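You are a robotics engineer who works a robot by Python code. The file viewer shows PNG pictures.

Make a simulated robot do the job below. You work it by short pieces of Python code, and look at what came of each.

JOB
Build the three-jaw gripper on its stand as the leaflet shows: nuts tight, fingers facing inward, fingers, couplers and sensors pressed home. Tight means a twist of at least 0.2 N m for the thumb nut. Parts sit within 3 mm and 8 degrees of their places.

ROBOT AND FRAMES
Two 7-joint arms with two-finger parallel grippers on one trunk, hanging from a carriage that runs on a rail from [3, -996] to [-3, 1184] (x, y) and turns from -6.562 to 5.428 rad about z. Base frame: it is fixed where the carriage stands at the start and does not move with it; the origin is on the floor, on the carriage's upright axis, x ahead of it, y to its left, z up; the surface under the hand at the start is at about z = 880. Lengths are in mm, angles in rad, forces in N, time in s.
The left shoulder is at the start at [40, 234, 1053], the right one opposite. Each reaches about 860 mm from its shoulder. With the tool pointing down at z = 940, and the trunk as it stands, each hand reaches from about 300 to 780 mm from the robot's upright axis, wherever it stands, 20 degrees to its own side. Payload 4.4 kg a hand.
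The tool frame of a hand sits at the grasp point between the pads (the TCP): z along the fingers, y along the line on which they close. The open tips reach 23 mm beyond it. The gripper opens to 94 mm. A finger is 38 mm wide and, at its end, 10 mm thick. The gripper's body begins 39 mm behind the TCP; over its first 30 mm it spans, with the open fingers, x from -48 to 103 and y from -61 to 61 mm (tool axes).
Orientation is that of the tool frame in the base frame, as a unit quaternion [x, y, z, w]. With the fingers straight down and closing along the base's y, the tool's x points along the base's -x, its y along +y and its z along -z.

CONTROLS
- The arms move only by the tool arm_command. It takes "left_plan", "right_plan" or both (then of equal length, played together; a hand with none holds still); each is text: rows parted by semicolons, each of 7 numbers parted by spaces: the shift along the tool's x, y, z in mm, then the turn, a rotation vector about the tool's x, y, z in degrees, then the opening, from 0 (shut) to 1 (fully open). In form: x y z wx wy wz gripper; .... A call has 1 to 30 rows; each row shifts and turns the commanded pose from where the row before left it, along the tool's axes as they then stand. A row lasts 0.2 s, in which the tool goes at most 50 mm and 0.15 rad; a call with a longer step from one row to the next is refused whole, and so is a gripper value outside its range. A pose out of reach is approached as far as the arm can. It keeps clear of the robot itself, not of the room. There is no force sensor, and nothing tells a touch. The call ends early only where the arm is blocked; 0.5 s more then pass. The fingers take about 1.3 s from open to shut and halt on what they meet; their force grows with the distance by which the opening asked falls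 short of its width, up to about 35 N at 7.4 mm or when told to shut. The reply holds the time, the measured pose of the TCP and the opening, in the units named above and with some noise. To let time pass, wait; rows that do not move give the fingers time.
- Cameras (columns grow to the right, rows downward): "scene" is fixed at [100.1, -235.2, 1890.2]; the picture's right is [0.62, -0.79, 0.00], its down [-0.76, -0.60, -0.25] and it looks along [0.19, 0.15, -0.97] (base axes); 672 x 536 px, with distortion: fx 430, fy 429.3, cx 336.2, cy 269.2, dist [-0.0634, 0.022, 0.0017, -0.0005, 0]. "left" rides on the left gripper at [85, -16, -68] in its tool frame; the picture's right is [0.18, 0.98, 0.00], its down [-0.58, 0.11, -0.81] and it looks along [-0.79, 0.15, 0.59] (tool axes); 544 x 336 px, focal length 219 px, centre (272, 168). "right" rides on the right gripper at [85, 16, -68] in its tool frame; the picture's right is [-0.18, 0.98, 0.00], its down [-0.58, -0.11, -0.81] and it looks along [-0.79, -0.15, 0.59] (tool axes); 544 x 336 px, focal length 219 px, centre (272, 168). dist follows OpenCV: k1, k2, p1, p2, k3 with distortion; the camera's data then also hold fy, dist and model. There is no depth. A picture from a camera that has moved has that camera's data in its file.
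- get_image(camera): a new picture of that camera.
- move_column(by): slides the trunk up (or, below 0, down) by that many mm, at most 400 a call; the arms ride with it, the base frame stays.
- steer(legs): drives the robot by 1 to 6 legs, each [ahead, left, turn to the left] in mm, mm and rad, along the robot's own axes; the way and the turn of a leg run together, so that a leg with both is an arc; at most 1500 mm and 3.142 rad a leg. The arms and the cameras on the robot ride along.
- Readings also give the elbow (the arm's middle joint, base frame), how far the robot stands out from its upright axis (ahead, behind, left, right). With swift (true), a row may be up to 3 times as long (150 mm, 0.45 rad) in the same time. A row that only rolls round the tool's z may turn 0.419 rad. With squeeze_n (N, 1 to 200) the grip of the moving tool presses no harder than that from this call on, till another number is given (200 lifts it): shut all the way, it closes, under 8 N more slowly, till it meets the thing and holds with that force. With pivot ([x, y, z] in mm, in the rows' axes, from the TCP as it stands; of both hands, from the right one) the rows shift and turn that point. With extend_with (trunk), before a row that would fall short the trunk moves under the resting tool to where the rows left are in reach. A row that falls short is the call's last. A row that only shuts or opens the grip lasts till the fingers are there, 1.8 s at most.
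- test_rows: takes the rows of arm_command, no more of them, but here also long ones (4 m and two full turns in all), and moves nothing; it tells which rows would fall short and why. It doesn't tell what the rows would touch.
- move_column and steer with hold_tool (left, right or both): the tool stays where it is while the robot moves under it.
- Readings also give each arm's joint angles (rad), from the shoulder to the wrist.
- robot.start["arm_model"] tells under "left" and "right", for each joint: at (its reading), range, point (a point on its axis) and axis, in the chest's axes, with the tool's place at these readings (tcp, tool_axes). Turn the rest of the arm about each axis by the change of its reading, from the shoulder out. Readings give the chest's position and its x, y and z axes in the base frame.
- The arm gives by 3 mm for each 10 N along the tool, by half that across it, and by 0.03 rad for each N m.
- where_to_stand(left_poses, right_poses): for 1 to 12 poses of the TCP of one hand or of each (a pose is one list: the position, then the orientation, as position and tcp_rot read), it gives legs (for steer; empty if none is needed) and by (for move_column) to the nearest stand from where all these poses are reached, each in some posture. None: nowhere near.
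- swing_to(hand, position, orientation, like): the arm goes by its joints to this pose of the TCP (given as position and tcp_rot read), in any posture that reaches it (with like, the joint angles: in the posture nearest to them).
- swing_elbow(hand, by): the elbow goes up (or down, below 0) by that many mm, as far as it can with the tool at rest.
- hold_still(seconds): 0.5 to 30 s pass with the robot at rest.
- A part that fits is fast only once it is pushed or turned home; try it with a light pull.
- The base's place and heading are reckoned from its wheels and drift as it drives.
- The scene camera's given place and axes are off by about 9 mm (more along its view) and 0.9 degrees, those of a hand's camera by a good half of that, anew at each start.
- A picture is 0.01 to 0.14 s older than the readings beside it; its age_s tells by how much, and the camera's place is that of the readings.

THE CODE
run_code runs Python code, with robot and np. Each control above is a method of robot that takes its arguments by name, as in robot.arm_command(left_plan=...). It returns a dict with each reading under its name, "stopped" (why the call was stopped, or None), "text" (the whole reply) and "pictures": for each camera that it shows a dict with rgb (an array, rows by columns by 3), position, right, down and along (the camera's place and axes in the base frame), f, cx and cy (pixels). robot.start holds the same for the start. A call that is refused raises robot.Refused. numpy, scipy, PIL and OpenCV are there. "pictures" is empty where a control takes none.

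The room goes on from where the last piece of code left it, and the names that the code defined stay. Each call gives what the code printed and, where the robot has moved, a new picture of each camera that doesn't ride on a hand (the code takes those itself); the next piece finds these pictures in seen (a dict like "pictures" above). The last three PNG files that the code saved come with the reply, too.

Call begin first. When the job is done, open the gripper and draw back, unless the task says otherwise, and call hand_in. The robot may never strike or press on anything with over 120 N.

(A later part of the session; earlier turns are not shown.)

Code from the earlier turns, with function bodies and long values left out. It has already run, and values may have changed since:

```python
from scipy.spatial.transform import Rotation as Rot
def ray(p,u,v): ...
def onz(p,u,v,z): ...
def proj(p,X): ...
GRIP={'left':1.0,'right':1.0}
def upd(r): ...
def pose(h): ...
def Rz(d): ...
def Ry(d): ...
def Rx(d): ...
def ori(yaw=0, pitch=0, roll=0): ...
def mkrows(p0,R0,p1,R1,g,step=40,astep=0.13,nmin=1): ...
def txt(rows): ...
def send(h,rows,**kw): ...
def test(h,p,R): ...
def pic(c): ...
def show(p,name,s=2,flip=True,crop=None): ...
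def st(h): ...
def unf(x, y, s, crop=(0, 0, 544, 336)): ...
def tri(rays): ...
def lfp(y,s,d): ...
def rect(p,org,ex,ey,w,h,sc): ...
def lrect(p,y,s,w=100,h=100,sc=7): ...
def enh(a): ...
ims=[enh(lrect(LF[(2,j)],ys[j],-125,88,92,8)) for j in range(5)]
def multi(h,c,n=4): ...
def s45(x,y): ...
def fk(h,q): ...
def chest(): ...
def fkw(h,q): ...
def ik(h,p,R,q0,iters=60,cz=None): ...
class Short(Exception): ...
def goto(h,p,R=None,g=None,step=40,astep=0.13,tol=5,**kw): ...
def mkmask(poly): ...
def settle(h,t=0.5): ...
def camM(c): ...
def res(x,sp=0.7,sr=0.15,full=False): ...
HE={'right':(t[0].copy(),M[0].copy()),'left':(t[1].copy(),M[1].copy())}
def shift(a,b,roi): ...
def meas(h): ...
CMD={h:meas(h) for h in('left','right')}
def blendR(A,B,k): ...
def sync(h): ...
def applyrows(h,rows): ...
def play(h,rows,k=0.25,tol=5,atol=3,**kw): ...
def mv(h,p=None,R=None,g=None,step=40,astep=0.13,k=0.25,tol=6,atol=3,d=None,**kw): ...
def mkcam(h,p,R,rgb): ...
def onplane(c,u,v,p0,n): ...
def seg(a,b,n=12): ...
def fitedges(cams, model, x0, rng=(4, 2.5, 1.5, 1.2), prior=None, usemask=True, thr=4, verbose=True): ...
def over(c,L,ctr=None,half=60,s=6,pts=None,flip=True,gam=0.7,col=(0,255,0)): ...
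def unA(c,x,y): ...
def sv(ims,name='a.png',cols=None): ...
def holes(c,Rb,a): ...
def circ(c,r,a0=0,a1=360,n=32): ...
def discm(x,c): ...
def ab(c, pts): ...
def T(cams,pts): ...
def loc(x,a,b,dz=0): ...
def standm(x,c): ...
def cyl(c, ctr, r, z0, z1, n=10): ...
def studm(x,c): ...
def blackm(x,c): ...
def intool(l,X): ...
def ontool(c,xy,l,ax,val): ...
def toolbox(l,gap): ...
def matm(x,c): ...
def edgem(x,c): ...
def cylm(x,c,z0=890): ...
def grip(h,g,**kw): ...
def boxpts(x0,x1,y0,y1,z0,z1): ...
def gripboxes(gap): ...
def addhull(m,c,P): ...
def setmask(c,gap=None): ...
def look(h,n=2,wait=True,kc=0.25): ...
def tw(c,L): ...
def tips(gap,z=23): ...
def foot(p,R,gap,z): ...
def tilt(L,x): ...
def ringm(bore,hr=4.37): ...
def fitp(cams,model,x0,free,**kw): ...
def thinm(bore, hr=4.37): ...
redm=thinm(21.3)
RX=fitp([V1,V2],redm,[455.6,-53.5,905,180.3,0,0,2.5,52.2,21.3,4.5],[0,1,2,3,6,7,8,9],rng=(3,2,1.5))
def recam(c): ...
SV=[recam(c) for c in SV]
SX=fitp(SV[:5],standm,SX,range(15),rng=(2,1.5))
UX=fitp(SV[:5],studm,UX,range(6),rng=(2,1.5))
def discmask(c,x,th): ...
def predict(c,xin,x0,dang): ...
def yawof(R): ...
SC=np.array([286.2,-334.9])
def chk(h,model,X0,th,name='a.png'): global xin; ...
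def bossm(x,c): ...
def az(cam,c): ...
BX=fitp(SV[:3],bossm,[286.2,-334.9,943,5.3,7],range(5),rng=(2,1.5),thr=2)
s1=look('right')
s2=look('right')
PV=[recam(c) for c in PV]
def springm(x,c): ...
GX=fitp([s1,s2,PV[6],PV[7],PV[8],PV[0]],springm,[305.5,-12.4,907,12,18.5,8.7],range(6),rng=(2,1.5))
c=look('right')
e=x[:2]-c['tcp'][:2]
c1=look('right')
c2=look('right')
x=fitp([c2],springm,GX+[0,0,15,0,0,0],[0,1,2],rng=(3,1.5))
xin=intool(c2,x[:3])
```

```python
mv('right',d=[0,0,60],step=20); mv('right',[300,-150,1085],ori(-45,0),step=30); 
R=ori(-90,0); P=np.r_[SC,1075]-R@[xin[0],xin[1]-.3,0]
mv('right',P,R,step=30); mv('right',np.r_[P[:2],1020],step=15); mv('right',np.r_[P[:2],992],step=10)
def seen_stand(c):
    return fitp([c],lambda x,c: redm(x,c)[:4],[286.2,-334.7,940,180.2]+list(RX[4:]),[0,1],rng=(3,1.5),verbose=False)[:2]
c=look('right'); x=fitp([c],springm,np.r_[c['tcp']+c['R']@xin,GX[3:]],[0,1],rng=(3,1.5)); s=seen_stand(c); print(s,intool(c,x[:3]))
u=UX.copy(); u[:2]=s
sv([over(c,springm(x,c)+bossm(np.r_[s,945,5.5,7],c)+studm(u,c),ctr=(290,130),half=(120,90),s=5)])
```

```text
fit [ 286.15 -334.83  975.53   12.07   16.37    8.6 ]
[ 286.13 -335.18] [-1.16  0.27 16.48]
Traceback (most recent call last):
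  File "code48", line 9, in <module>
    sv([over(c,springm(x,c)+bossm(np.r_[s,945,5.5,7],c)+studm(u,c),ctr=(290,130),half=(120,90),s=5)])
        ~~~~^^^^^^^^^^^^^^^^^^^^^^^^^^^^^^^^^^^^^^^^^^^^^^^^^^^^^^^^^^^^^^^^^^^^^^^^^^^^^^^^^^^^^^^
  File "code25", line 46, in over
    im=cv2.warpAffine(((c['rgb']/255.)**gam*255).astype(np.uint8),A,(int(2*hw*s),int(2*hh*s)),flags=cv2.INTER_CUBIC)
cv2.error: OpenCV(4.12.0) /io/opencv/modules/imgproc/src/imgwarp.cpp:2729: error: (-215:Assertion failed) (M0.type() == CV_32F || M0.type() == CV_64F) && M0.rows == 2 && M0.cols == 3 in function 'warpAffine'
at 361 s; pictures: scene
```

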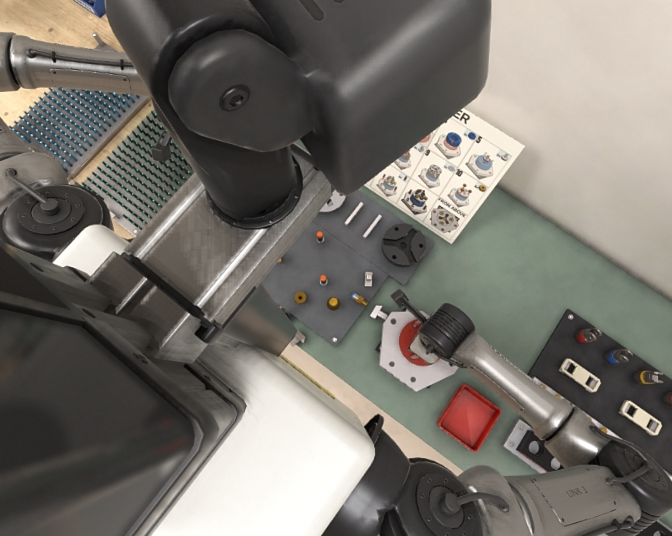

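```python
_over=over
def over(c,L,ctr=None,half=60,s=6,**kw): return _over(c,L,None if ctr is None else np.array(ctr,float),half,float(s),**kw)
i1=over(c,springm(x,c)+bossm(np.r_[s,945,5.5,7],c)+studm(u,c),ctr=(290,130),half=(80,80),s=5)
print(mv('right',d=[0,0,978.5-CMD['right'][0][2]],step=4,k=0))
c=look('right'); x=fitp([c],springm,np.r_[c['tcp']+c['R']@xin,GX[3:]],[0,1],rng=(3,1.5)); s=seen_stand(c); print(s,intool(c,x[:3]),c['tcp'])
sv([i1,over(c,springm(x,c)+bossm(np.r_[s,945,5.5,7],c),ctr=(290,130),half=(80,80),s=5)])
```

```text
[-0.65  1.26 -0.59]
fit [ 286.91 -333.16  962.18   12.07   16.37    8.6 ]
[ 285.89 -334.64] [-0.37  0.79 16.48] [ 286.18 -332.82  978.66]
at 363 s; pictures: scene, a.png
```

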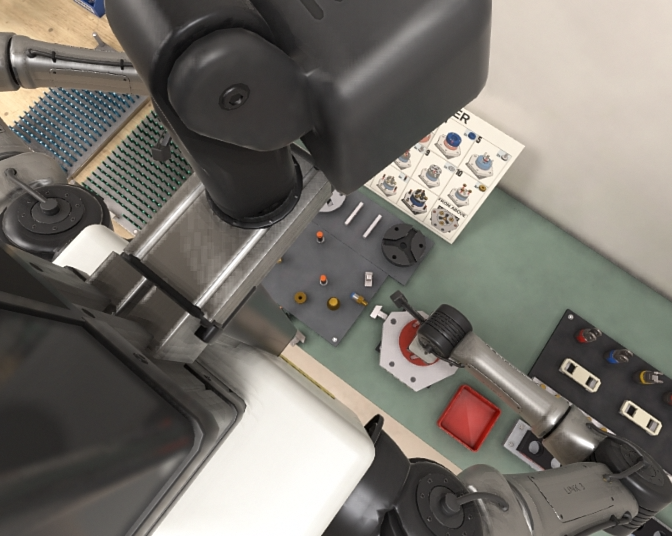

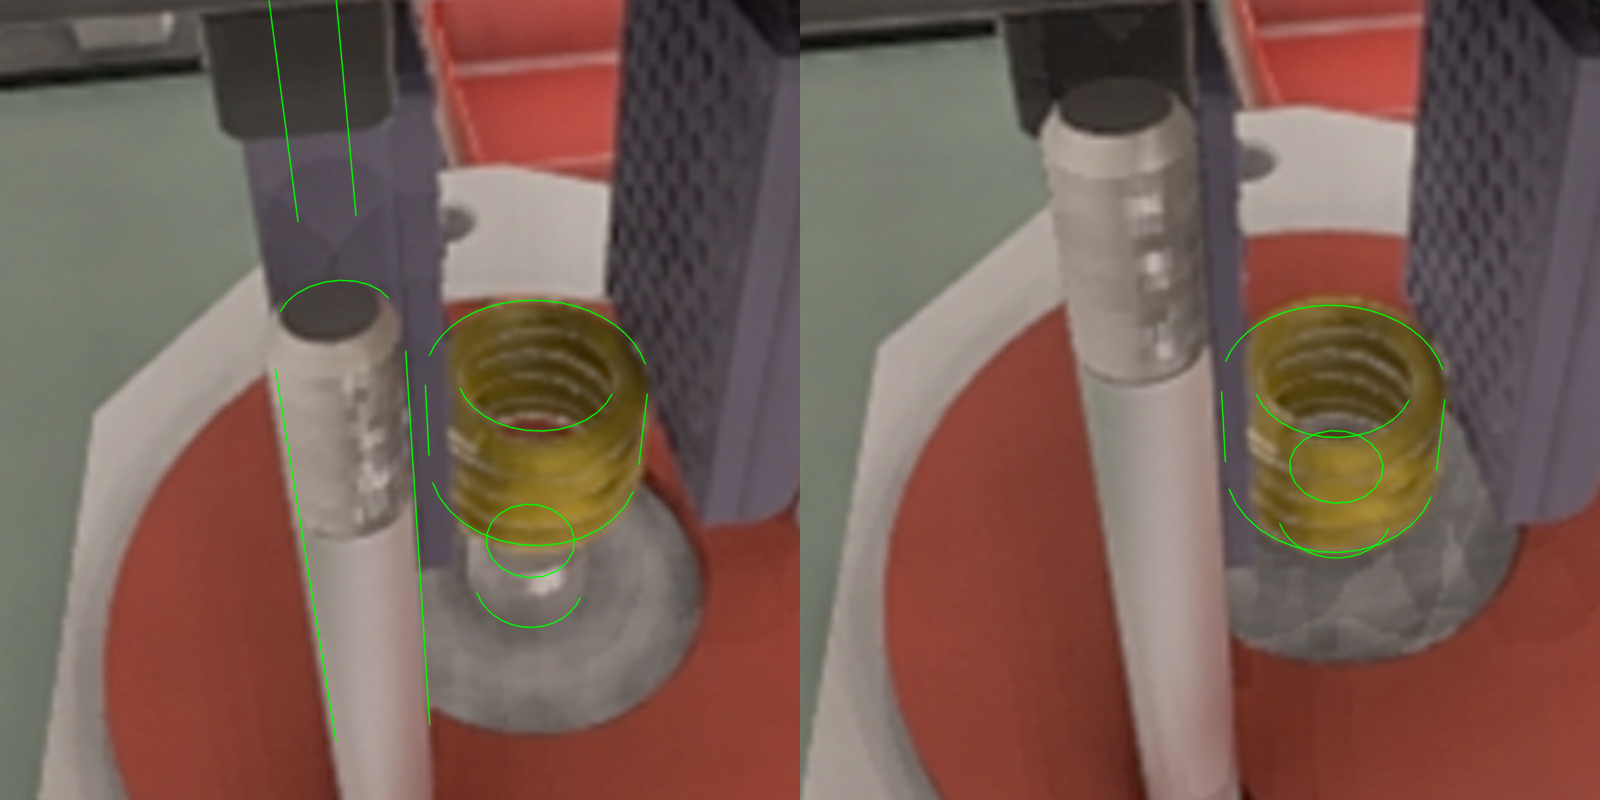

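```python
mv('right',d=[0,-1.0,0],k=0); c=look('right'); s=seen_stand(c); print(c['tcp'][:2]-s,c['tcp'])
print(grip('right',0.32)); c1=look('right')
mv('right',d=[0,0,75],step=15,k=0); mv('right',[288,-330,1060],ori(-60,-10),g=0.7); c=look('right')
x=fitp([c],springm,np.r_[SC,955,GX[3:]],[0,1],rng=(3,1.5)); print(seen_stand(c))
mv('right',[288,-340,1060],ori(40,-10),g=0.7); c2=look('right')
x=fitp([c,c2],springm,np.r_[SC,955,GX[3:]],[0,1,2],rng=(3,1.5))
sv([over(q,springm(x,q),half=45,s=5.5) for q in (c1,c,c2)])
```

```text
[0.27 0.32] [ 286.1  -334.61  978.7 ]
29.7
fit [ 287.39 -335.51  955.     12.07   16.37    8.6 ]
[ 286.49 -335.01]
fit [ 287.14 -335.24  955.31   12.07   16.37    8.6 ]
at 373 s; pictures: scene, a.png
```

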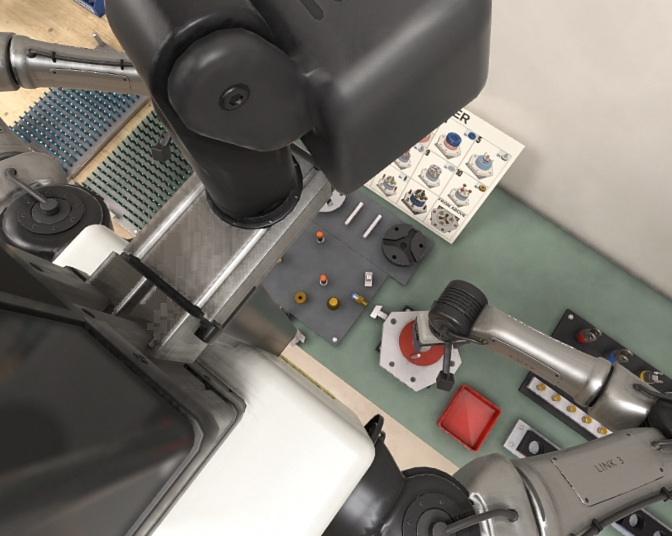

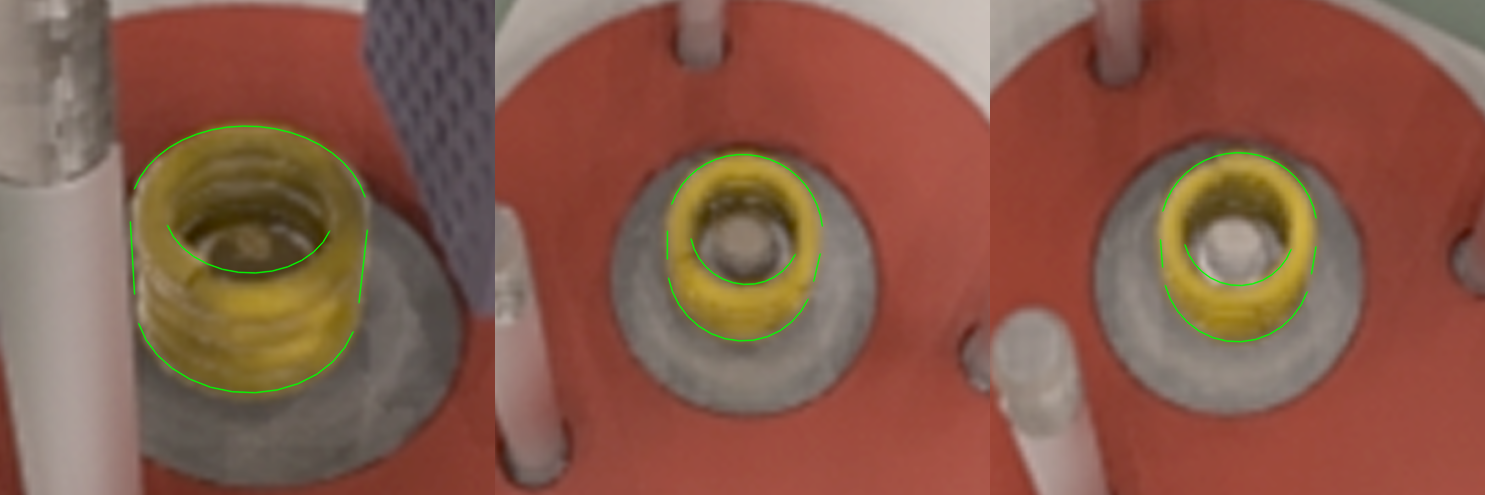

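```python
mv('right',[330,-420,1100],ori(0,0)); mv('right',[380,-600,1130],ori(0,0))
def q4(R): return Rot.from_matrix(R).as_quat().tolist()
def testpath(h,wps):
    p0,R0=CMD[h]; rows=[]
    for p,R in wps:
        rows+=mkrows(p0,R0,np.array(p,float),R,GRIP[h],150,0.5); p0,R0=np.array(p,float),R
    return robot.test_rows(**{h+'_plan':txt(rows)})['text']
st('left')
for yw in (90,-90):
    R=ori(yw)
    print(yw,testpath('left',[([487,183,1000],R),([487,183,940],R),([487,183,1090],R),([318,-335,1090],R),([318,-335,980],R)]))
print(testpath('right',[([400,-200,1100],ori(-90)),([487,183,1090],ori(-90)),([487,183,940],ori(-90))]))
print(robot.where_to_stand(right_poses=[[487,183,940]+q4(ori(-90)),[318,-335,980]+q4(ori(-90)),[318,-335,1090]+q4(ori(-90))])['text'])
```

```text
left [ 328.6  260.5 1149.3] z [ 0. -0. -1.] y [-0.  1. -0.] gap 93.7 q [1.133, 1.492, -1.587, 2.265, 1.241, -1.248, 0.84] el [101.8, 467.2, 1420.7]
90 every row is in reach
-90 every row is in reach
right hand would fall short: row 7, 8 (row 7: joint 2 at its end (1 is at the shoulder); short by 87.0 mm and 0.0 rad; no clear posture reaches the last pose from here; with extend_with the robot looks for a place from which the rows are in reach)
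legs: [[-3.3, 236.5, 0.0]]
by: -200.0
at 376 s; pictures: scene
```

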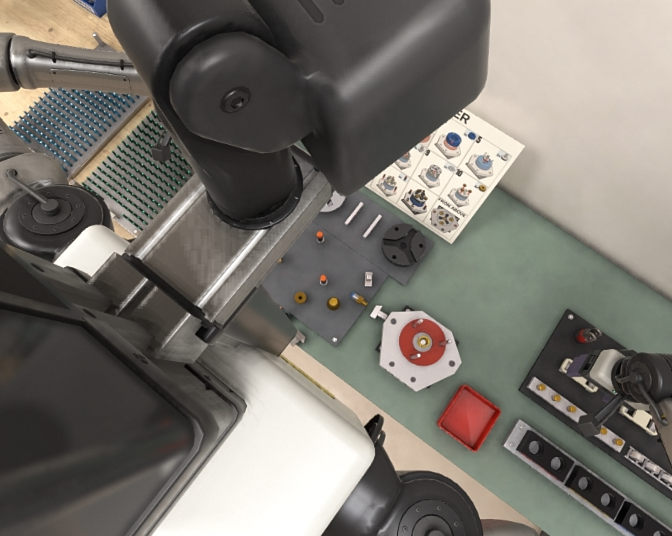

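```python
def bluem(x,c):
    # cx cy ztop ang tx ty thick Rout bore hr
    C=np.array(x[:3]); a=az(c,C); D=np.linalg.norm(c['position'][:2]-C[:2]); b=np.degrees(np.arccos(min(52.2/D,.999)))
    L=[circ(C,x[7],a+b,a+360-b,80),circ(C,x[7],a-b,a+b,30),circ(C,x[8],n=60)]+[circ(q,x[9],n=20) for q in holes(x,41,x[3])]
    return tilt(L,x)
sync('left'); YL=[]
for yw in(0,-45,-85,-20,30,70,110,150,190,170,130,90):
    mv('left',np.array([455,183,1012])+Rz(yw)@[-8,0,0],ori(yw,0),g=1); YL.append(look('left'))
BLX=fitp(YL,bluem,[455,183,934,180.3,0,0,32,52.1,21,4.8],[0,1,2,3,7,8,9],rng=(3,2,1.5))
rows=[];rhs=[]
for c in YL:
    x=fitp([c],bluem,BLX,[0,1,2,3],rng=(3,2,1.5),verbose=False); print(x[:4],c['R'][:2,0])
    rows.append(np.c_[np.eye(2),-c['R'][:2,:2]]); rhs.append(x[:2])
s=np.linalg.lstsq(np.vstack(rows),np.concatenate(rhs),rcond=None)[0]; print(s,(np.vstack(rows)@s-np.concatenate(rhs)).std()); st('left')
print(grip('left',0)); CLl=look('left',3)
L=[seg([19,0,-30],[19,0,20],2),seg([19,-9.3,20],[19,9.3,20],2),seg([19,-9.3,0],[19,-9.3,20],2),seg([19,9.3,0],[19,9.3,20],2)]
sv([over(CLl,tw(CLl,L),half=(60,80),s=4.5),over(YL[0],bluem(BLX,YL[0]),half=80,s=4.5)])
```

```text
fit [453.96 182.64 935.07 180.33   0.     0.    32.    51.91  21.35   4.35]
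[454.   182.55 934.45 180.48] [-1. -0.]
[454.02 182.32 934.73 180.39] [-0.71  0.71]
[454.38 182.63 934.6  180.44] [-0.08  1.  ]
[453.89 182.67 934.39 180.43] [-0.94  0.34]
[454.6  182.87 934.88 180.35] [-0.87 -0.5 ]
[454.03 183.14 933.82 180.13] [-0.34 -0.94]
[454.36 182.5  934.79 180.12] [ 0.34 -0.94]
[453.15 182.91 935.08 180.76] [ 0.86 -0.5 ]
[454.21 182.74 935.38 180.2 ] [0.99 0.17]
[454.14 182.32 935.86 180.51] [ 0.98 -0.17]
[454.09 182.88 935.41 180.24] [ 0.64 -0.77]
[453.94 182.36 935.48 180.25] [ 0.01 -1.  ]
[454.07 182.63   0.11  -0.02] 0.2884448867955455
left [ 454.7  174.7 1012. ] z [-0.  0. -1.] y [-1.   -0.01  0.  ] gap 93.7 q [0.173, 0.216, 0.016, 1.733, 0.218, -1.908, 1.606] el [138.9, 176.5, 1095.2]
0.0
at 405 s; pictures: scene, a.png
```

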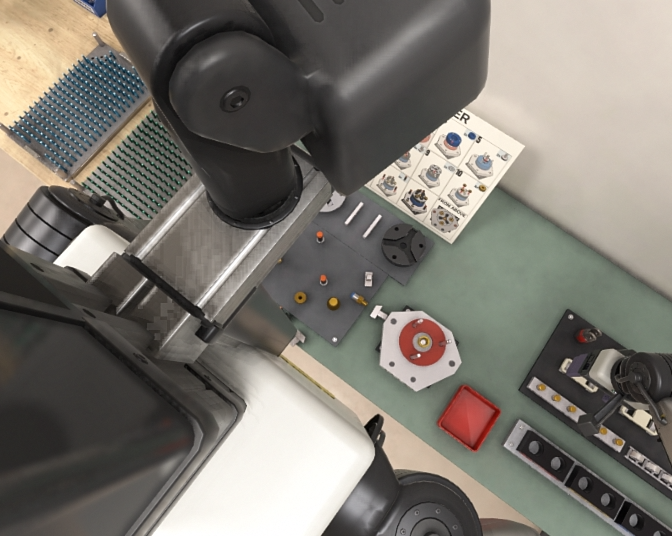

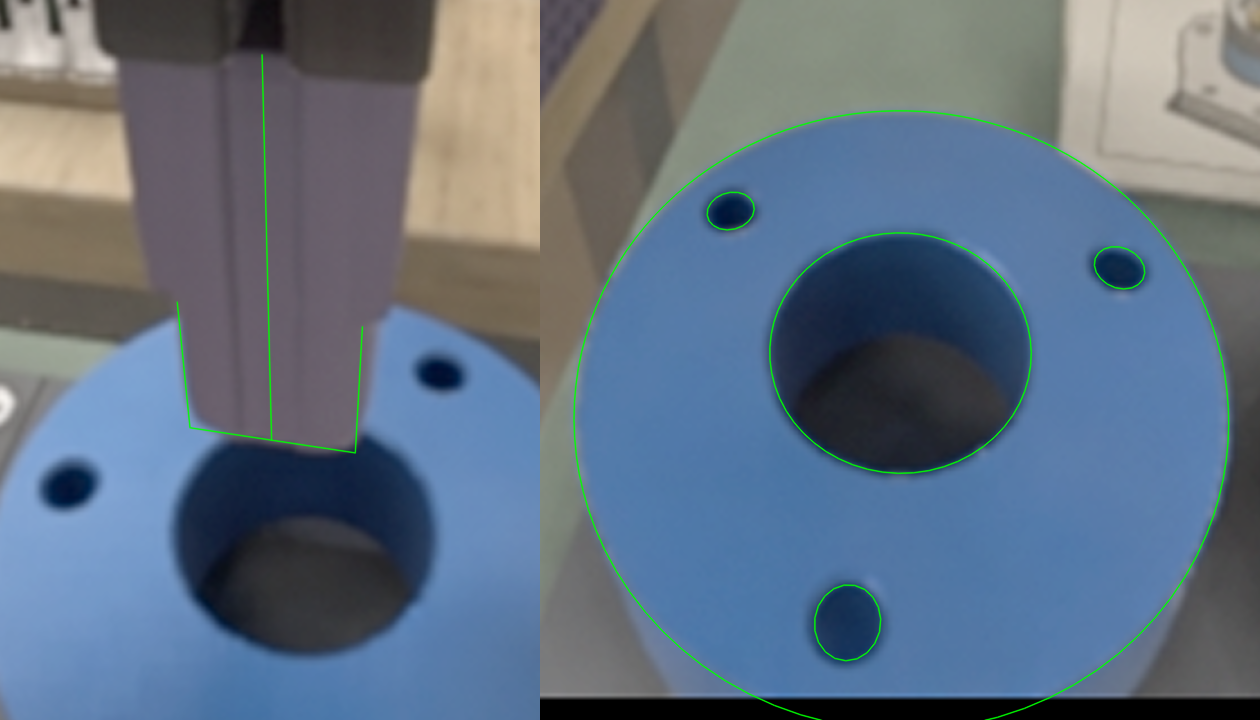

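```python
HE['left'][0][0]+=0.1
r=upd(robot.swing_elbow(hand='left',by=170)); sync('left'); st('left')
BLX[:4]=[454.07,182.63,935,180.35]
P=np.array([454.07+31.3,182.63,0])
mv('left',P+[0,0,990],ori(90,0),g=0.56); mv('left',P+[0,0,963],step=15)
for i in range(4):
    c=look('left'); x=fitp([c],bluem,BLX,[0,1,3],rng=(3,1.5),verbose=False); e=x[:2]+[31.3,0]-c['tcp'][:2]; print(e,c['tcp'],c['gap'])
    if abs(e[1])<0.8 and abs(e[0])<1.3: break
    mv('left',d=[e[0]*.8,e[1]*.8,0],k=0)
print(mv('left',d=[0,0,945-CMD['left'][0][2]],step=6,k=0))
c1=look('left'); print(c1['tcp'])
if c1['tcp'][2]<947.5:
    print(grip('left',0,squeeze_n=200))
    mv('left',d=[0,0,14],step=6,k=0); c3=look('left'); print(c3['gap'],c3['tcp']-CMD['left'][0]); st('left')
    x=fitp([c3],bluem,BLX+[0,0,12,0,0,0,0,0,0,0],[0,1,2,3,4,5],rng=(5,3,1.5)); xin=intool(c3,x[:3]); print(xin); dang=x[3]-yawof(c3['R'])
    sv([over(c1,None,ctr=BLX[:3],half=(130,90),s=2.8),over(c3,bluem(x,c3),ctr=x[:3],half=(130,90),s=2.8)])
```

```text
left [ 454.4  174.9 1012.2] z [ 0.  0. -1.] y [-1.  0. -0.] gap 0.0 q [0.688, 0.923, -1.164, 1.738, 1.012, -1.335, 2.356] el [214.4, 375.2, 1263.6]
[ 0.84 -1.21] [484.95 183.02 963.52] 53.2
[0.16 0.14] [485.4  182.61 962.62] 53.2
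[ 0.07  0.26 -0.01]
[485.99 182.31 944.84]
40.7
40.7 [ 0.48  0.58 -3.36]
left [486.9 182.  955.7] z [ 0.01  0.   -1.  ] y [-1.   -0.   -0.01] gap 40.7 q [0.684, 0.808, -1.183, 1.478, 1.004, -1.234, 2.231] el [230.9, 344.5, 1244.3]
fit [454.81 182.8  945.45 180.11   0.11  -0.2   32.    51.91  21.35   4.35]
[-0.51 31.59 10.06]
at 422 s; pictures: scene, a.png
```

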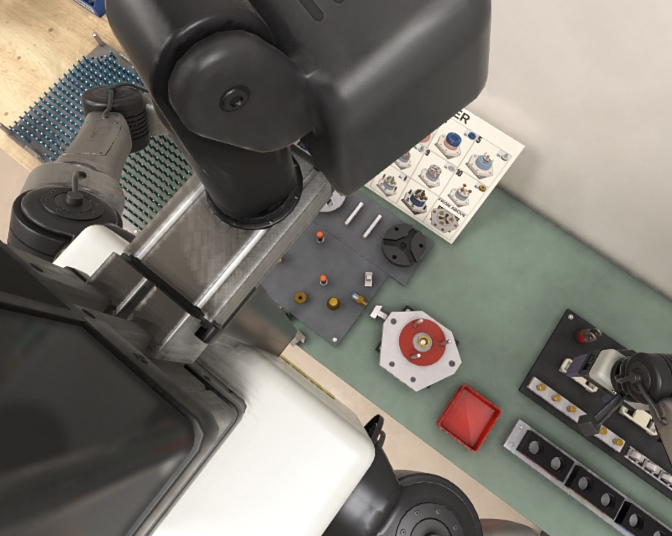

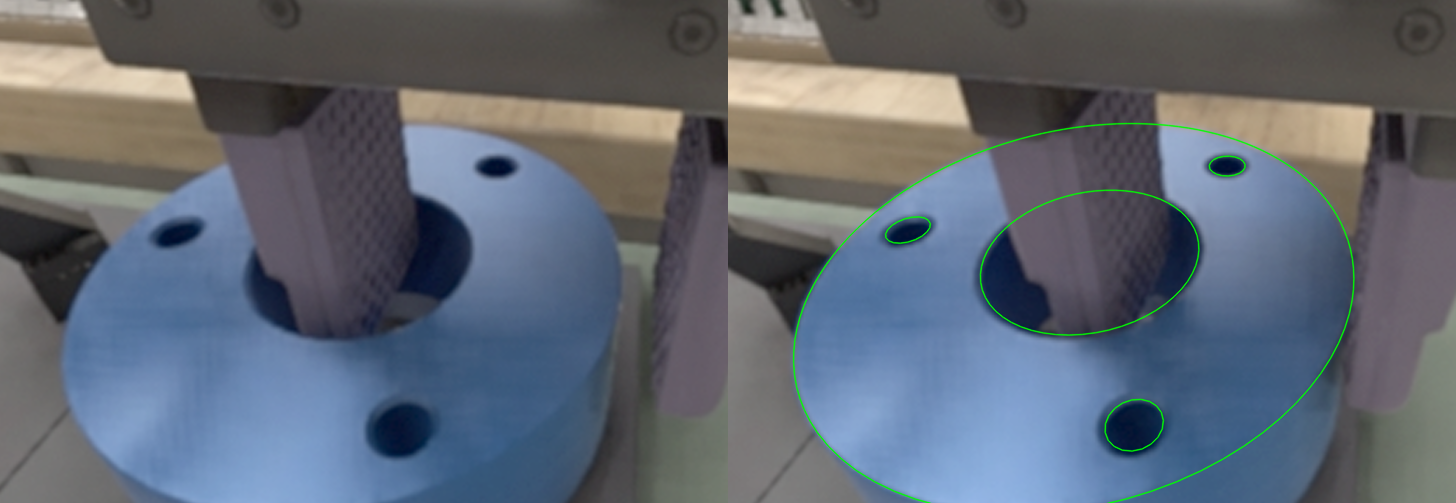

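```python
mv('left',[480,170,1095],step=25,k=0,tol=8); mv('left',[400,-100,1100],step=25,k=0,tol=8)
mv('left',[SC[0]+31.6,SC[1]-45,1100],step=25,k=0,tol=8); ca=look('left')
mv('left',[SC[0]+31.6,SC[1]+25,1100],step=25,k=0,tol=8); cb=look('left')
mv('left',[SC[0]+31.6,SC[1],1075],step=15,k=0,tol=8); st('left')
c=look('left'); ims=[]
def standm2(x,c):
    y=np.r_[x[:2],940,180.2,RX[4:]]
    return standm(x,c)+redm(y,c)[:2]
for q in (ca,cb,c):
    x=fitp([q],bluem,predict(q,xin,BLX,dang),[0,1,2,3,4,5],rng=(3,1.5)); print(intool(q,x[:3]))
    s=fitp([discmask(q,x,33)],standm2,SX,[0,1],rng=(3,2,1.5),verbose=False); print(s[:4],q['tcp'])
    ims.append(over(q,bluem(x,q)+standm2(s,q)+studm(UX,q),ctr=(272,100),half=(180,100),s=2.3))
sv(ims,cols=2)
```

```text
time: 431.7
left_position: [324.5, -357.5, 1098.9]
left_tcp_rot: [0.707, -0.707, 0.002, -0.001]
left_finger_gap: 40.5
left_joint angles: [0.672, -0.305, -1.264, 1.443, 0.579, -1.89, 3.011]
left_elbow: [266.0, -47.3, 1185.2]
left hand out of reach, approached as far as the arm can: row 12 (row 12: the arm would meet the robot's body; short by 23.0 mm and 0.0 rad)
right_position: [378.0, -600.4, 1130.2]
right_tcp_rot: [0.0, 1.0, -0.001, -0.001]
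right_finger_gap: 65.6
right_joint angles: [1.384, 1.428, -1.84, 1.974, -1.787, 1.168, -2.557]
right_elbow: [115.6, -738.3, 1430.3]
left joints allow a turn about the tool's z of: [6.283, 0.0]
trunk travel left (down, up): [-587.0, 183.0]
robot x, y, heading: [3.8, -138.8, -0.011]
stands out: [437.0, 94.0, 307.0, 671.0]
chest position: [0.0, -136.9, 1450.4]
chest axes: [[1.0, -0.0092, -0.0002], [0.0092, 1.0, 0.0004], [0.0002, -0.0004, 1.0]] 
cmd [ 317.8 -379.9 1100. ]
Traceback (most recent call last):
  File "code54", line 3, in <module>
    mv('left',[SC[0]+31.6,SC[1]-45,1100],step=25,k=0,tol=8); ca=look('left')
    ~~^^^^^^^^^^^^^^^^^^^^^^^^^^^^^^^^^^^^^^^^^^^^^^^^^^^^^
  File "code24", line 28, in mv
    return play(h,mkrows(p0,R0,np.array(p,float),R,g,step,astep),k,tol,atol,**kw)
  File "code24", line 19, in play
    raise Short('%s off by %.1f mm %.1f deg'%(h,e,ea))
Short: left off by 23.2 mm 0.3 deg
at 432 s; pictures: scene
```

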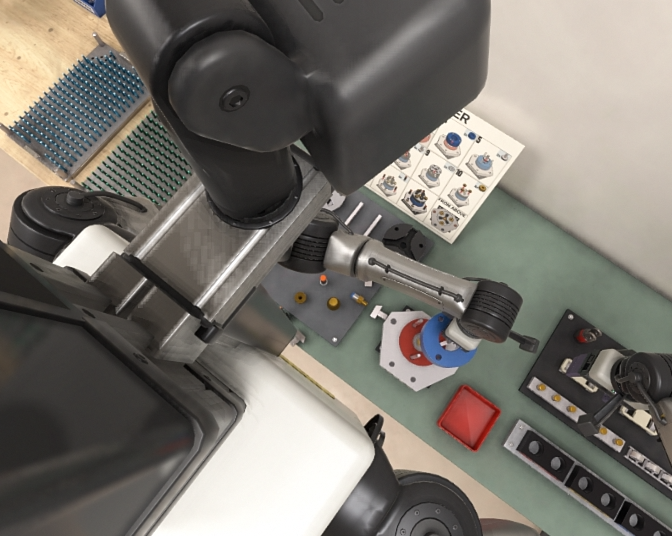

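```python
sync('left'); CMD['left']=(CMD['left'][0]+[0,0,3],CMD['left'][1])
mv('left',[SC[0]+31.6,SC[1]+25,1100],ori(90),step=25,k=0,tol=8); cb=look('left'); st('left')
print(testpath('left',[([317.8,-335,1075],ori(90)),([317.8,-335,1030],ori(90)),([317.8,-335,980],ori(90))]))
mv('left',[SC[0]+31.6,SC[1],1075],step=15,k=0,tol=8); st('left')
c=look('left'); ims=[]
def standm2(x,c):
    y=np.r_[x[:2],940,180.2,RX[4:]]
    return standm(x,c)+redm(y,c)[:2]
for q in (cb,c):
    x=fitp([q],bluem,predict(q,xin,BLX,dang),[0,1,2,3,4,5],rng=(3,1.5)); print(intool(q,x[:3]))
    s=fitp([discmask(q,x,33)],standm2,SX,[0,1],rng=(3,2,1.5),verbose=False); print(s[:4],q['tcp'])
    ims.append(over(q,bluem(x,q)+standm2(s,q)+studm(UX,q),ctr=(272,100),half=(180,100),s=3.5))
sv(ims,cols=1)
```

```text
left [ 318.6 -309.7 1097.9] z [ 0. -0. -1.] y [-1. -0. -0.] gap 40.5 q [0.628, -0.185, -1.248, 1.628, 0.579, -1.951, 3.021] el [259.7, -4.7, 1161.6]
every row is in reach
left [ 320.2 -336.4 1071.5] z [ 0. -0. -1.] y [-1. -0. -0.] gap 40.5 q [0.616, -0.237, -1.276, 1.496, 0.543, -1.866, 2.995] el [256.3, -20.8, 1163.5]
fit [ 286.12 -309.45 1086.62  179.99    0.17   -0.65   32.     51.91   21.35    4.35]
[-0.72 31.88 10.72]
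[ 285.1  -334.58  937.      0.25] [ 317.96 -310.14 1097.44]
fit [ 286.75 -334.66 1060.56  180.1     0.18   -0.52   32.     51.91   21.35    4.35]
[-0.76 31.93 10.81]
[ 285.05 -335.35  937.      0.25] [ 318.66 -335.36 1071.45]
at 442 s; pictures: scene, a.png
```

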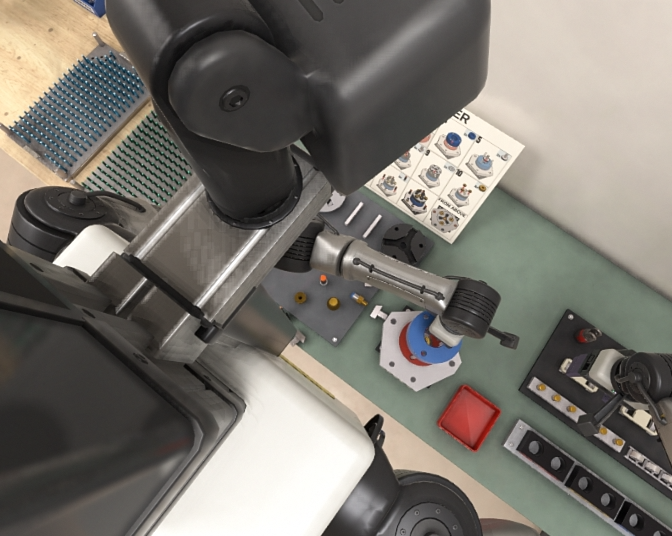

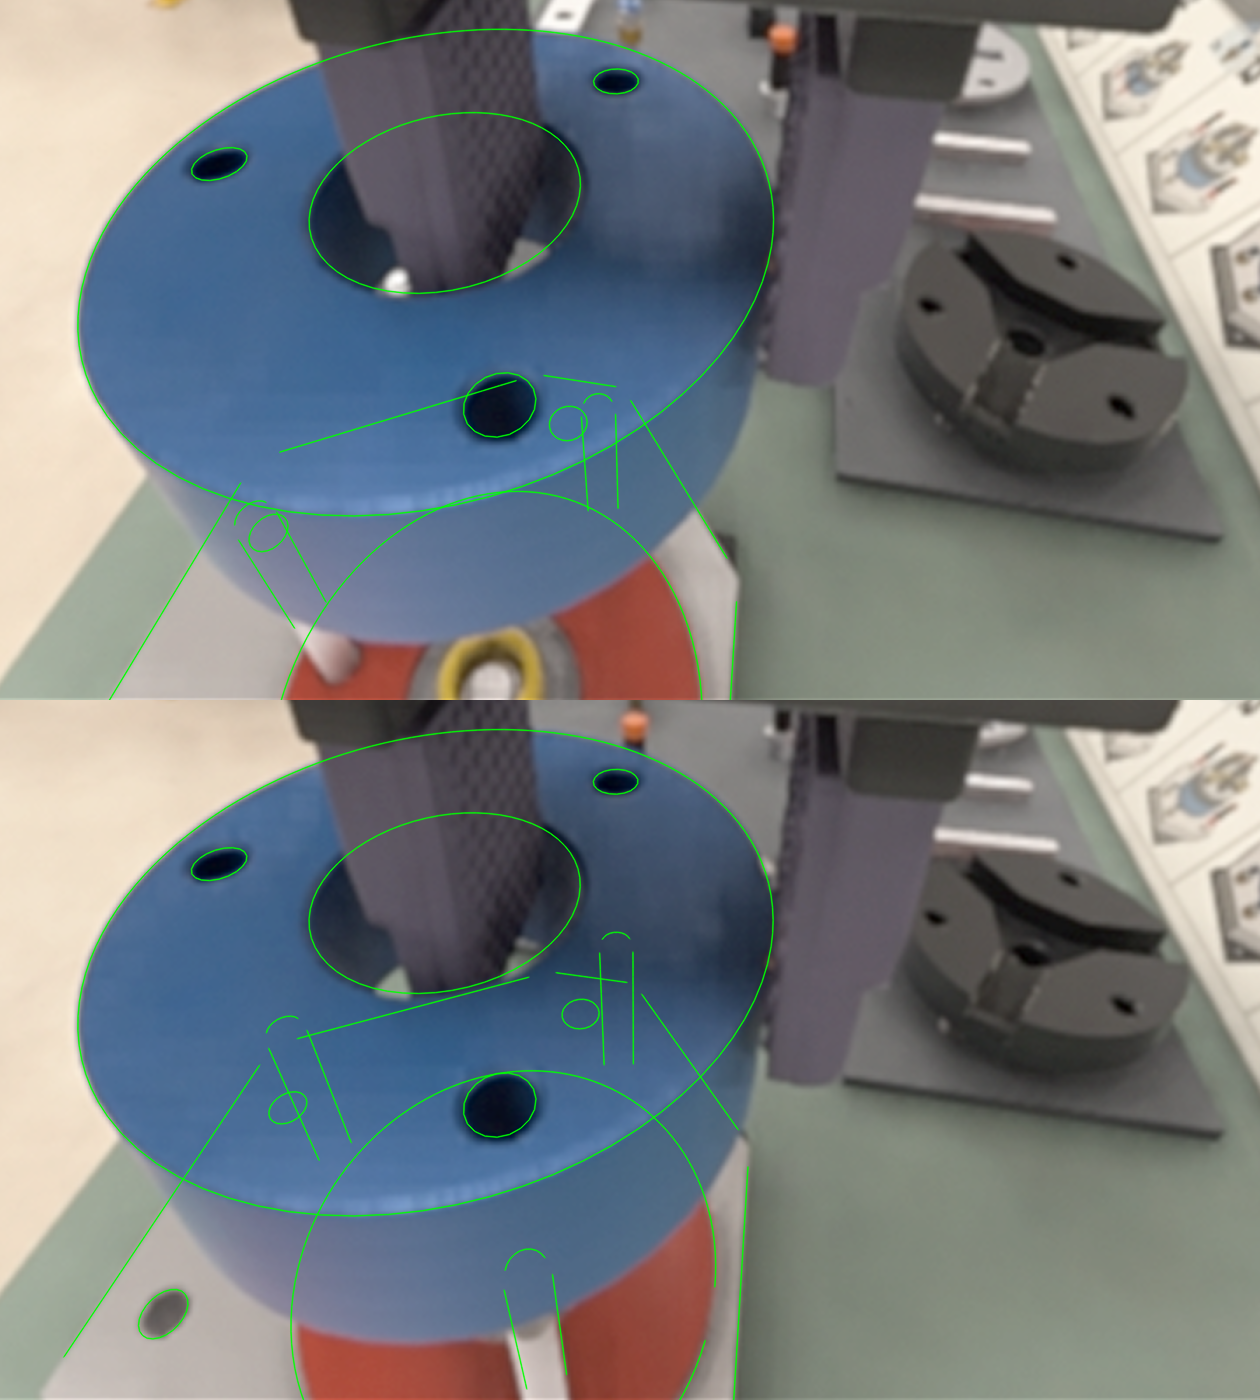

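```python
def align(h,x,th,tgt,ang,dz=0,gain=1,rot=True,step=5,tol=8):
    Rt=Rot.from_rotvec(np.radians([x[4],x[5],0])).as_matrix(); b=np.array(x[:3])+Rt@[0,0,-th]
    dR=Rz(ang-x[3])@Rt.T if rot else np.eye(3)
    p,R=CMD[h]; e=np.r_[np.array(tgt[:2])-b[:2],0]
    return mv(h,b+dR@(p-b)+gain*e+[0,0,dz],dR@R,k=0,step=step,tol=tol)
def chk(h,model,X0,th,smodel=standm2,free=[0,1,2,3,4,5]):
    global xin
    c=look(h); x=fitp([c],model,predict(c,xin,X0,dang),free,rng=(3,1.5),verbose=False)
    s=fitp([discmask(c,x,th)],smodel,SX,[0,1],rng=(3,2,1.5),verbose=False); s=s[:2]+[.2,0]
    b=np.array(x[:3])+Rot.from_rotvec(np.radians([x[4],x[5],0])).as_matrix()@[0,0,-th]
    print('disc',x[:6],'in',intool(c,x[:3]),'stand',s,'err',b[:2]-s,'bot %.1f'%b[2],'tcp-cmd',c['tcp']-CMD[h][0])
    u=UX.copy(); u[:2]=s
    return c,x,s,b[:2]-s,over(c,model(x,c)+studm(u,c),ctr=x[:3]-[0,0,th*.6+5],half=(125,100),s=3.1)
xin=intool(c,x[:3])
align('left',x,33,[285.5,-335.1],180.25,dz=-7)
for i in range(4):
    c,x,s,e,i1=chk('left',bluem,BLX,33)
    if np.linalg.norm(e)<0.8: break
    align('left',x,33,s,180.25,gain=0.7,rot=False)
if np.linalg.norm(e)<0.8:
    mv('left',d=[0,0,-10],k=0,step=3,tol=8); c,x,s,e,i2=chk('left',bluem,BLX,33); sv([i1,i2])
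```

```text
disc [ 285.02 -334.47 1054.45  179.94    0.36   -0.07] in [-0.82 32.02 10.79] stand [ 284.53 -334.53] err [0.53 0.26] bot 1021.5 tcp-cmd [ 0.4  -0.01 -2.59]
disc [ 285.23 -335.25 1043.95  180.17    0.14    0.22] in [-0.72 31.8  10.76] stand [ 285.24 -334.85] err [-0.13 -0.32] bot 1011.0 tcp-cmd [ 0.46 -0.7  -3.3 ]
at 451 s; pictures: scene, a.png
```

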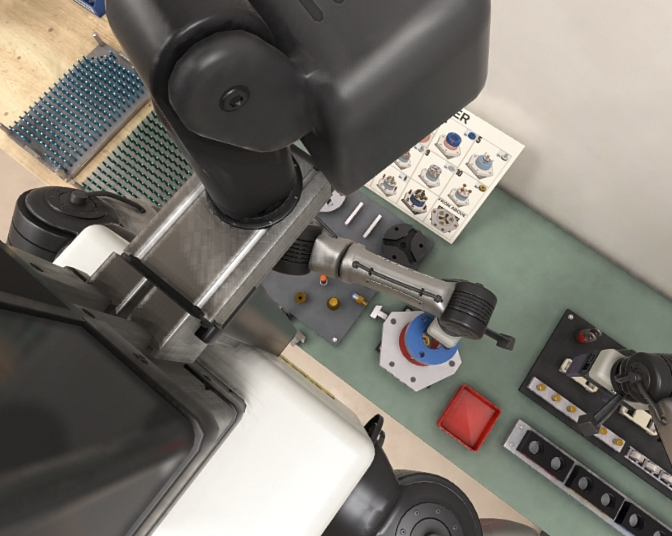

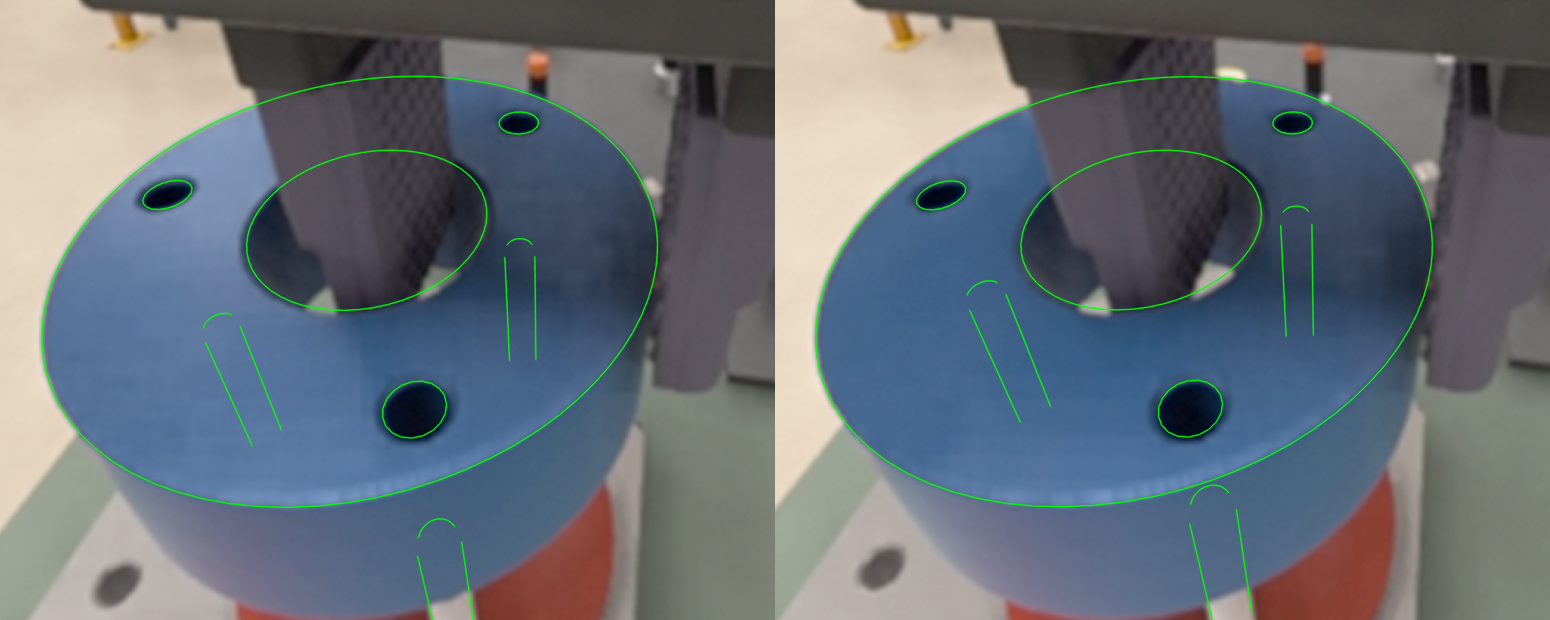

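```python
ims=[]
for dz in(-30,-33):
    mv('left',d=[0,0,dz],k=0,step=5,tol=8); c,x,s,e,i=chk('left',bluem,BLX,33); ims.append(i)
    if c['tcp'][2]-CMD['left'][0][2]>0: raise Short('resting')
st('left')
for dz in(-5,-3,-3):
    mv('left',d=[0,0,dz],k=0,step=3,tol=8); c,x,s,e,i=chk('left',bluem,BLX,33)
    if c['tcp'][2]-CMD['left'][0][2]>-1: break
sv([ims[0],i])
```

```text
disc [ 284.66 -334.45 1014.44  180.16    0.37   -0.11] in [-0.77 32.17 10.9 ] stand [ 284.63 -334.69] err [0.09 0.45] bot 981.4 tcp-cmd [ 0.25  0.08 -2.66]
disc [ 285.12 -334.2   981.47  180.64    0.19    0.01] in [-0.73 32.   10.77] stand [ 284.93 -334.04] err [ 0.18 -0.05] bot 948.5 tcp-cmd [ 0.54  0.32 -2.76]
left [ 316.6 -334.9  991.9] z [-0.01 -0.   -1.  ] y [-1.   -0.    0.01] gap 40.5 q [0.545, -0.232, -1.312, 1.316, 0.48, -1.677, 2.923] el [235.1, -19.9, 1147.8]
disc [ 285.43 -335.68  975.99  180.74    0.27    0.1 ] in [-0.76 31.96 10.71] stand [ 285.39 -334.86] err [-0.02 -0.66] bot 943.0 tcp-cmd [ 0.81 -1.19 -3.31]
disc [ 285.03 -334.66  974.52  180.05    0.32   -0.05] in [-0.81 32.09 10.81] stand [ 286.38 -334.89] err [-1.32  0.41] bot 941.5 tcp-cmd [ 0.53 -0.2  -1.62]
disc [ 285.13 -334.89  973.79  180.      0.33   -0.02] in [-0.81 32.1  10.82] stand [ 285.79 -334.55] err [-0.65 -0.15] bot 940.8 tcp-cmd [ 0.63 -0.43  0.65]
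at 472 s; pictures: scene, a.png
```

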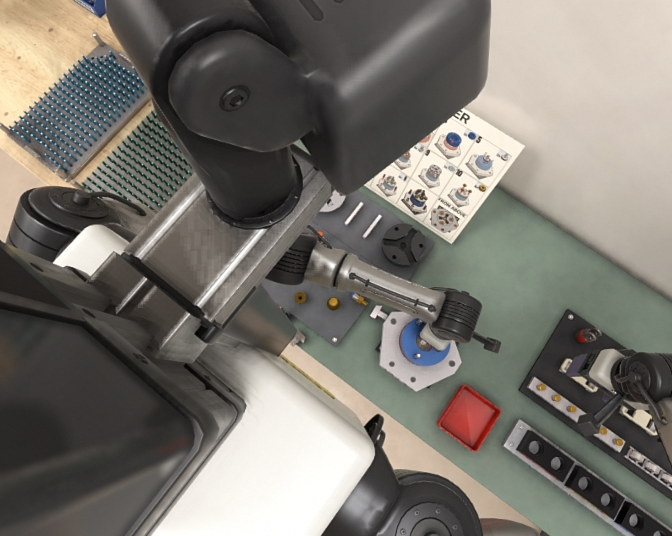

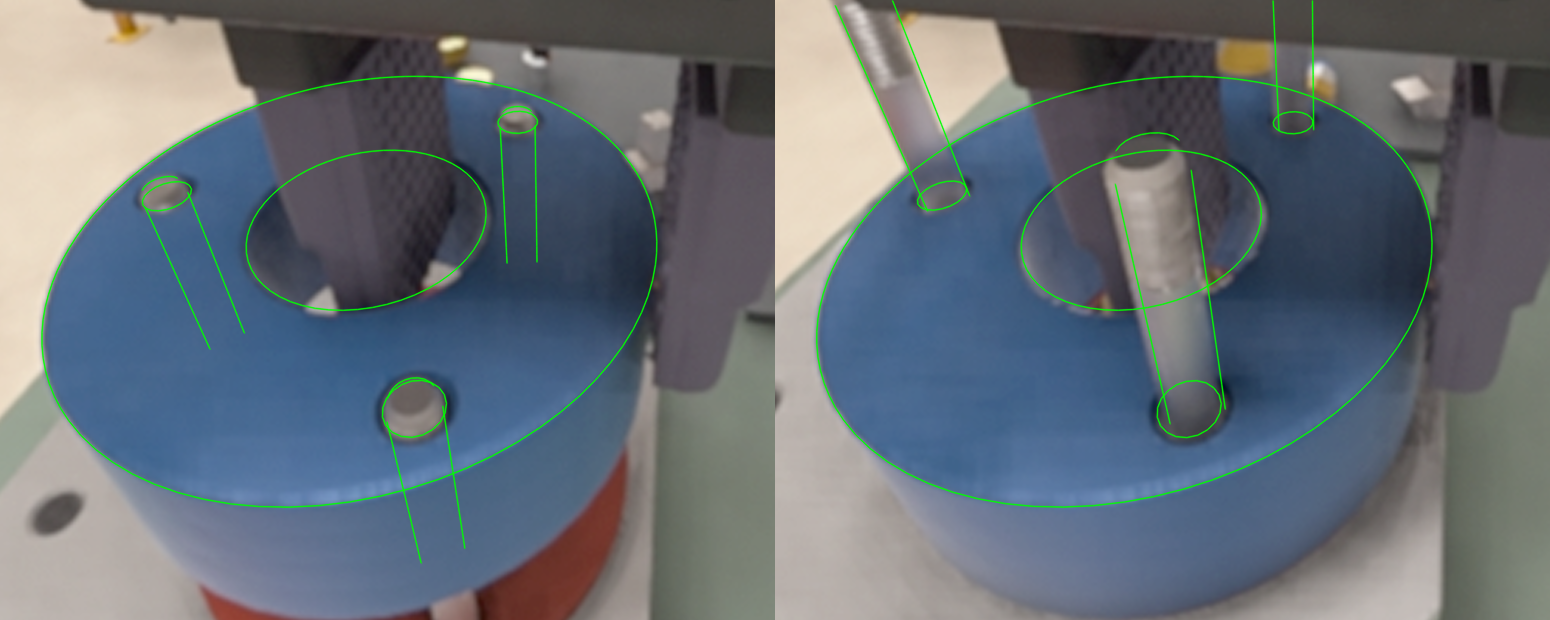

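```python
print(grip('left',0.54)); mv('left',d=[0,0,85],step=15,k=0)
mv('left',[320,-200,1085],ori(45,0),g=0.8); mv('left',[260,100,1030],ori(0,0))
r=upd(robot.swing_elbow(hand='left',by=100)); sync('left'); st('left')
QV=[]
for p,yw,pt in [([235,150,1000],0,-10),([245,170,1000],-70,-10),([235,130,1000],70,-10),([320,140,1005],0,-10),([330,120,1005],80,-10),([340,160,1005],-60,-10)]:
    mv('left',p,ori(yw,pt),g=1); QV.append(look('left'))
sv([c['rgb'][::-1,::-1] for c in QV],'a.png',3)
```

```text
50.7
left [ 259.3   99.6 1030.9] z [-0.  0. -1.] y [-0.  1.  0.] gap 75.5 q [1.463, 0.808, -2.501, 2.334, 0.698, -0.979, 1.857] el [314.5, 350.3, 1392.9]
at 502 s; pictures: scene, a.png
```

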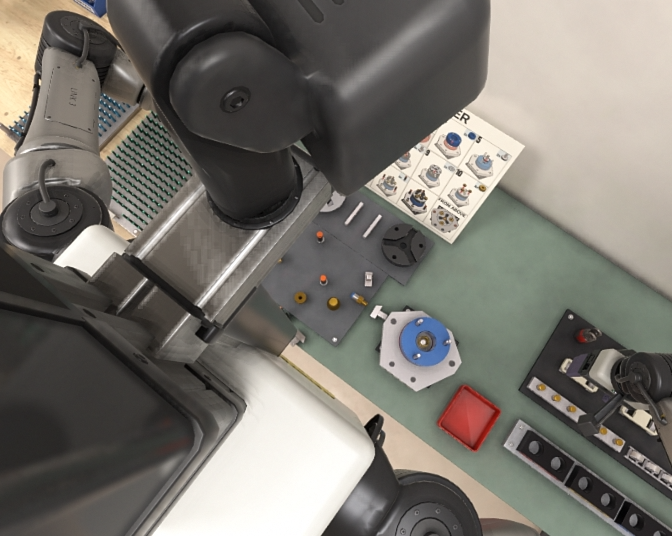

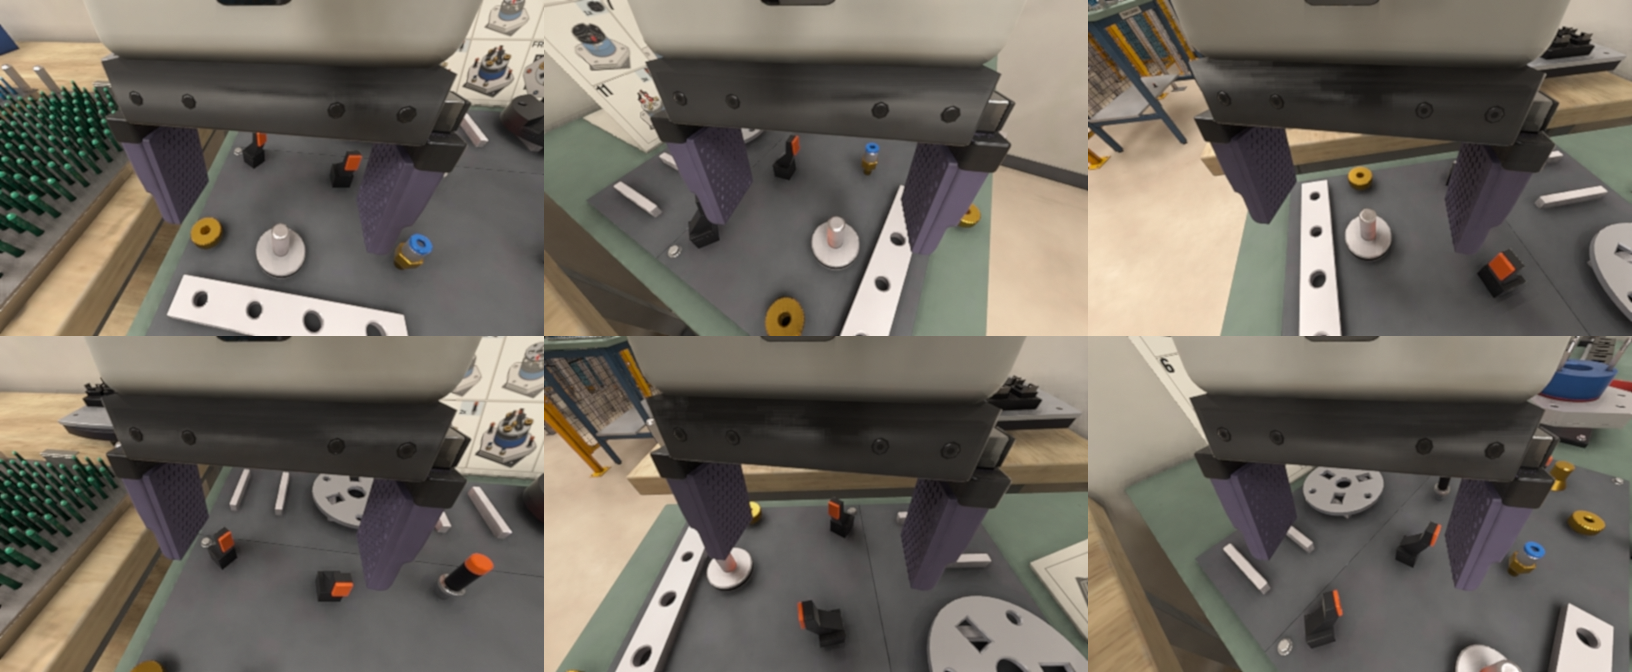

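```python
print('rod top',T(QV[:3],[(280,230),(837,223),(1368,215)]))
print('nutA',T(QV[:3],[(205,230),(785,318),(1360,175)]))
print('cp1 top',T([QV[0],QV[1],QV[5]],[(420,243),(872,148),(1535,549)]))
print('rack',T(QV[:3:2],[(199,298),(1314,195)]),T(QV[:3],[(254,310),(882,283),(1316,231)]),T(QV[:3],[(312,321),(897,239),(1318,279)]))
def pistm(x,c):
    # cx cy zrodtop  hrod(top to disc top) rrod Rdisc th
    a=az(c,x); C=np.array([x[0],x[1],x[2]-x[3]])
    return [circ([x[0],x[1],x[2]],x[4]-1.5,a+100,a+260,12),circ(C,x[5],a-150,a+150,50)]+cyl(c,x,x[4],C[2]+3,x[2]-3,8)
mv('left',[225,147,975],ori(0,0),g=0.5); q1=look('left'); mv('left',[232,147,965],ori(0,0),g=0.5); q2=look('left')
PX=fitp(QV[:3]+[q1,q2],pistm,[237,147,928,29,6.5,20,10],range(6),rng=(4,3,2,1.5))
sv([over(c,pistm(PX,c),half=40,s=6.5) for c in QV[:3]+[q1,q2]],cols=3)
```

```text
rod top (array([241.16, 150.79, 933.48]), [0.6247654618542496, 0.3116963827190263, 0.4034777459743512])
nutA (array([245.25, 219.44, 906.4 ]), [0.3041238279051331, 0.3092294994934353, 0.3827925853252215])
cp1 top (array([249.33,  50.3 , 930.14]), [0.22999827823286642, 0.8554617769229542, 0.8924491845366693])
rack (array([193.64, 204.08, 903.17]), [0.454786361193441, 0.45478636119349647]) (array([194.28, 162.96, 900.55]), [0.3199449934612921, 0.6775089230007965, 0.4725389805887381]) (array([194.63, 121.27, 899.4 ]), [0.15196924397434386, 0.4476259285821705, 0.5934597792116487])
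fit [241.12 150.71 919.36  19.45   6.88  21.13  10.  ]
at 506 s; pictures: scene, a.png
```

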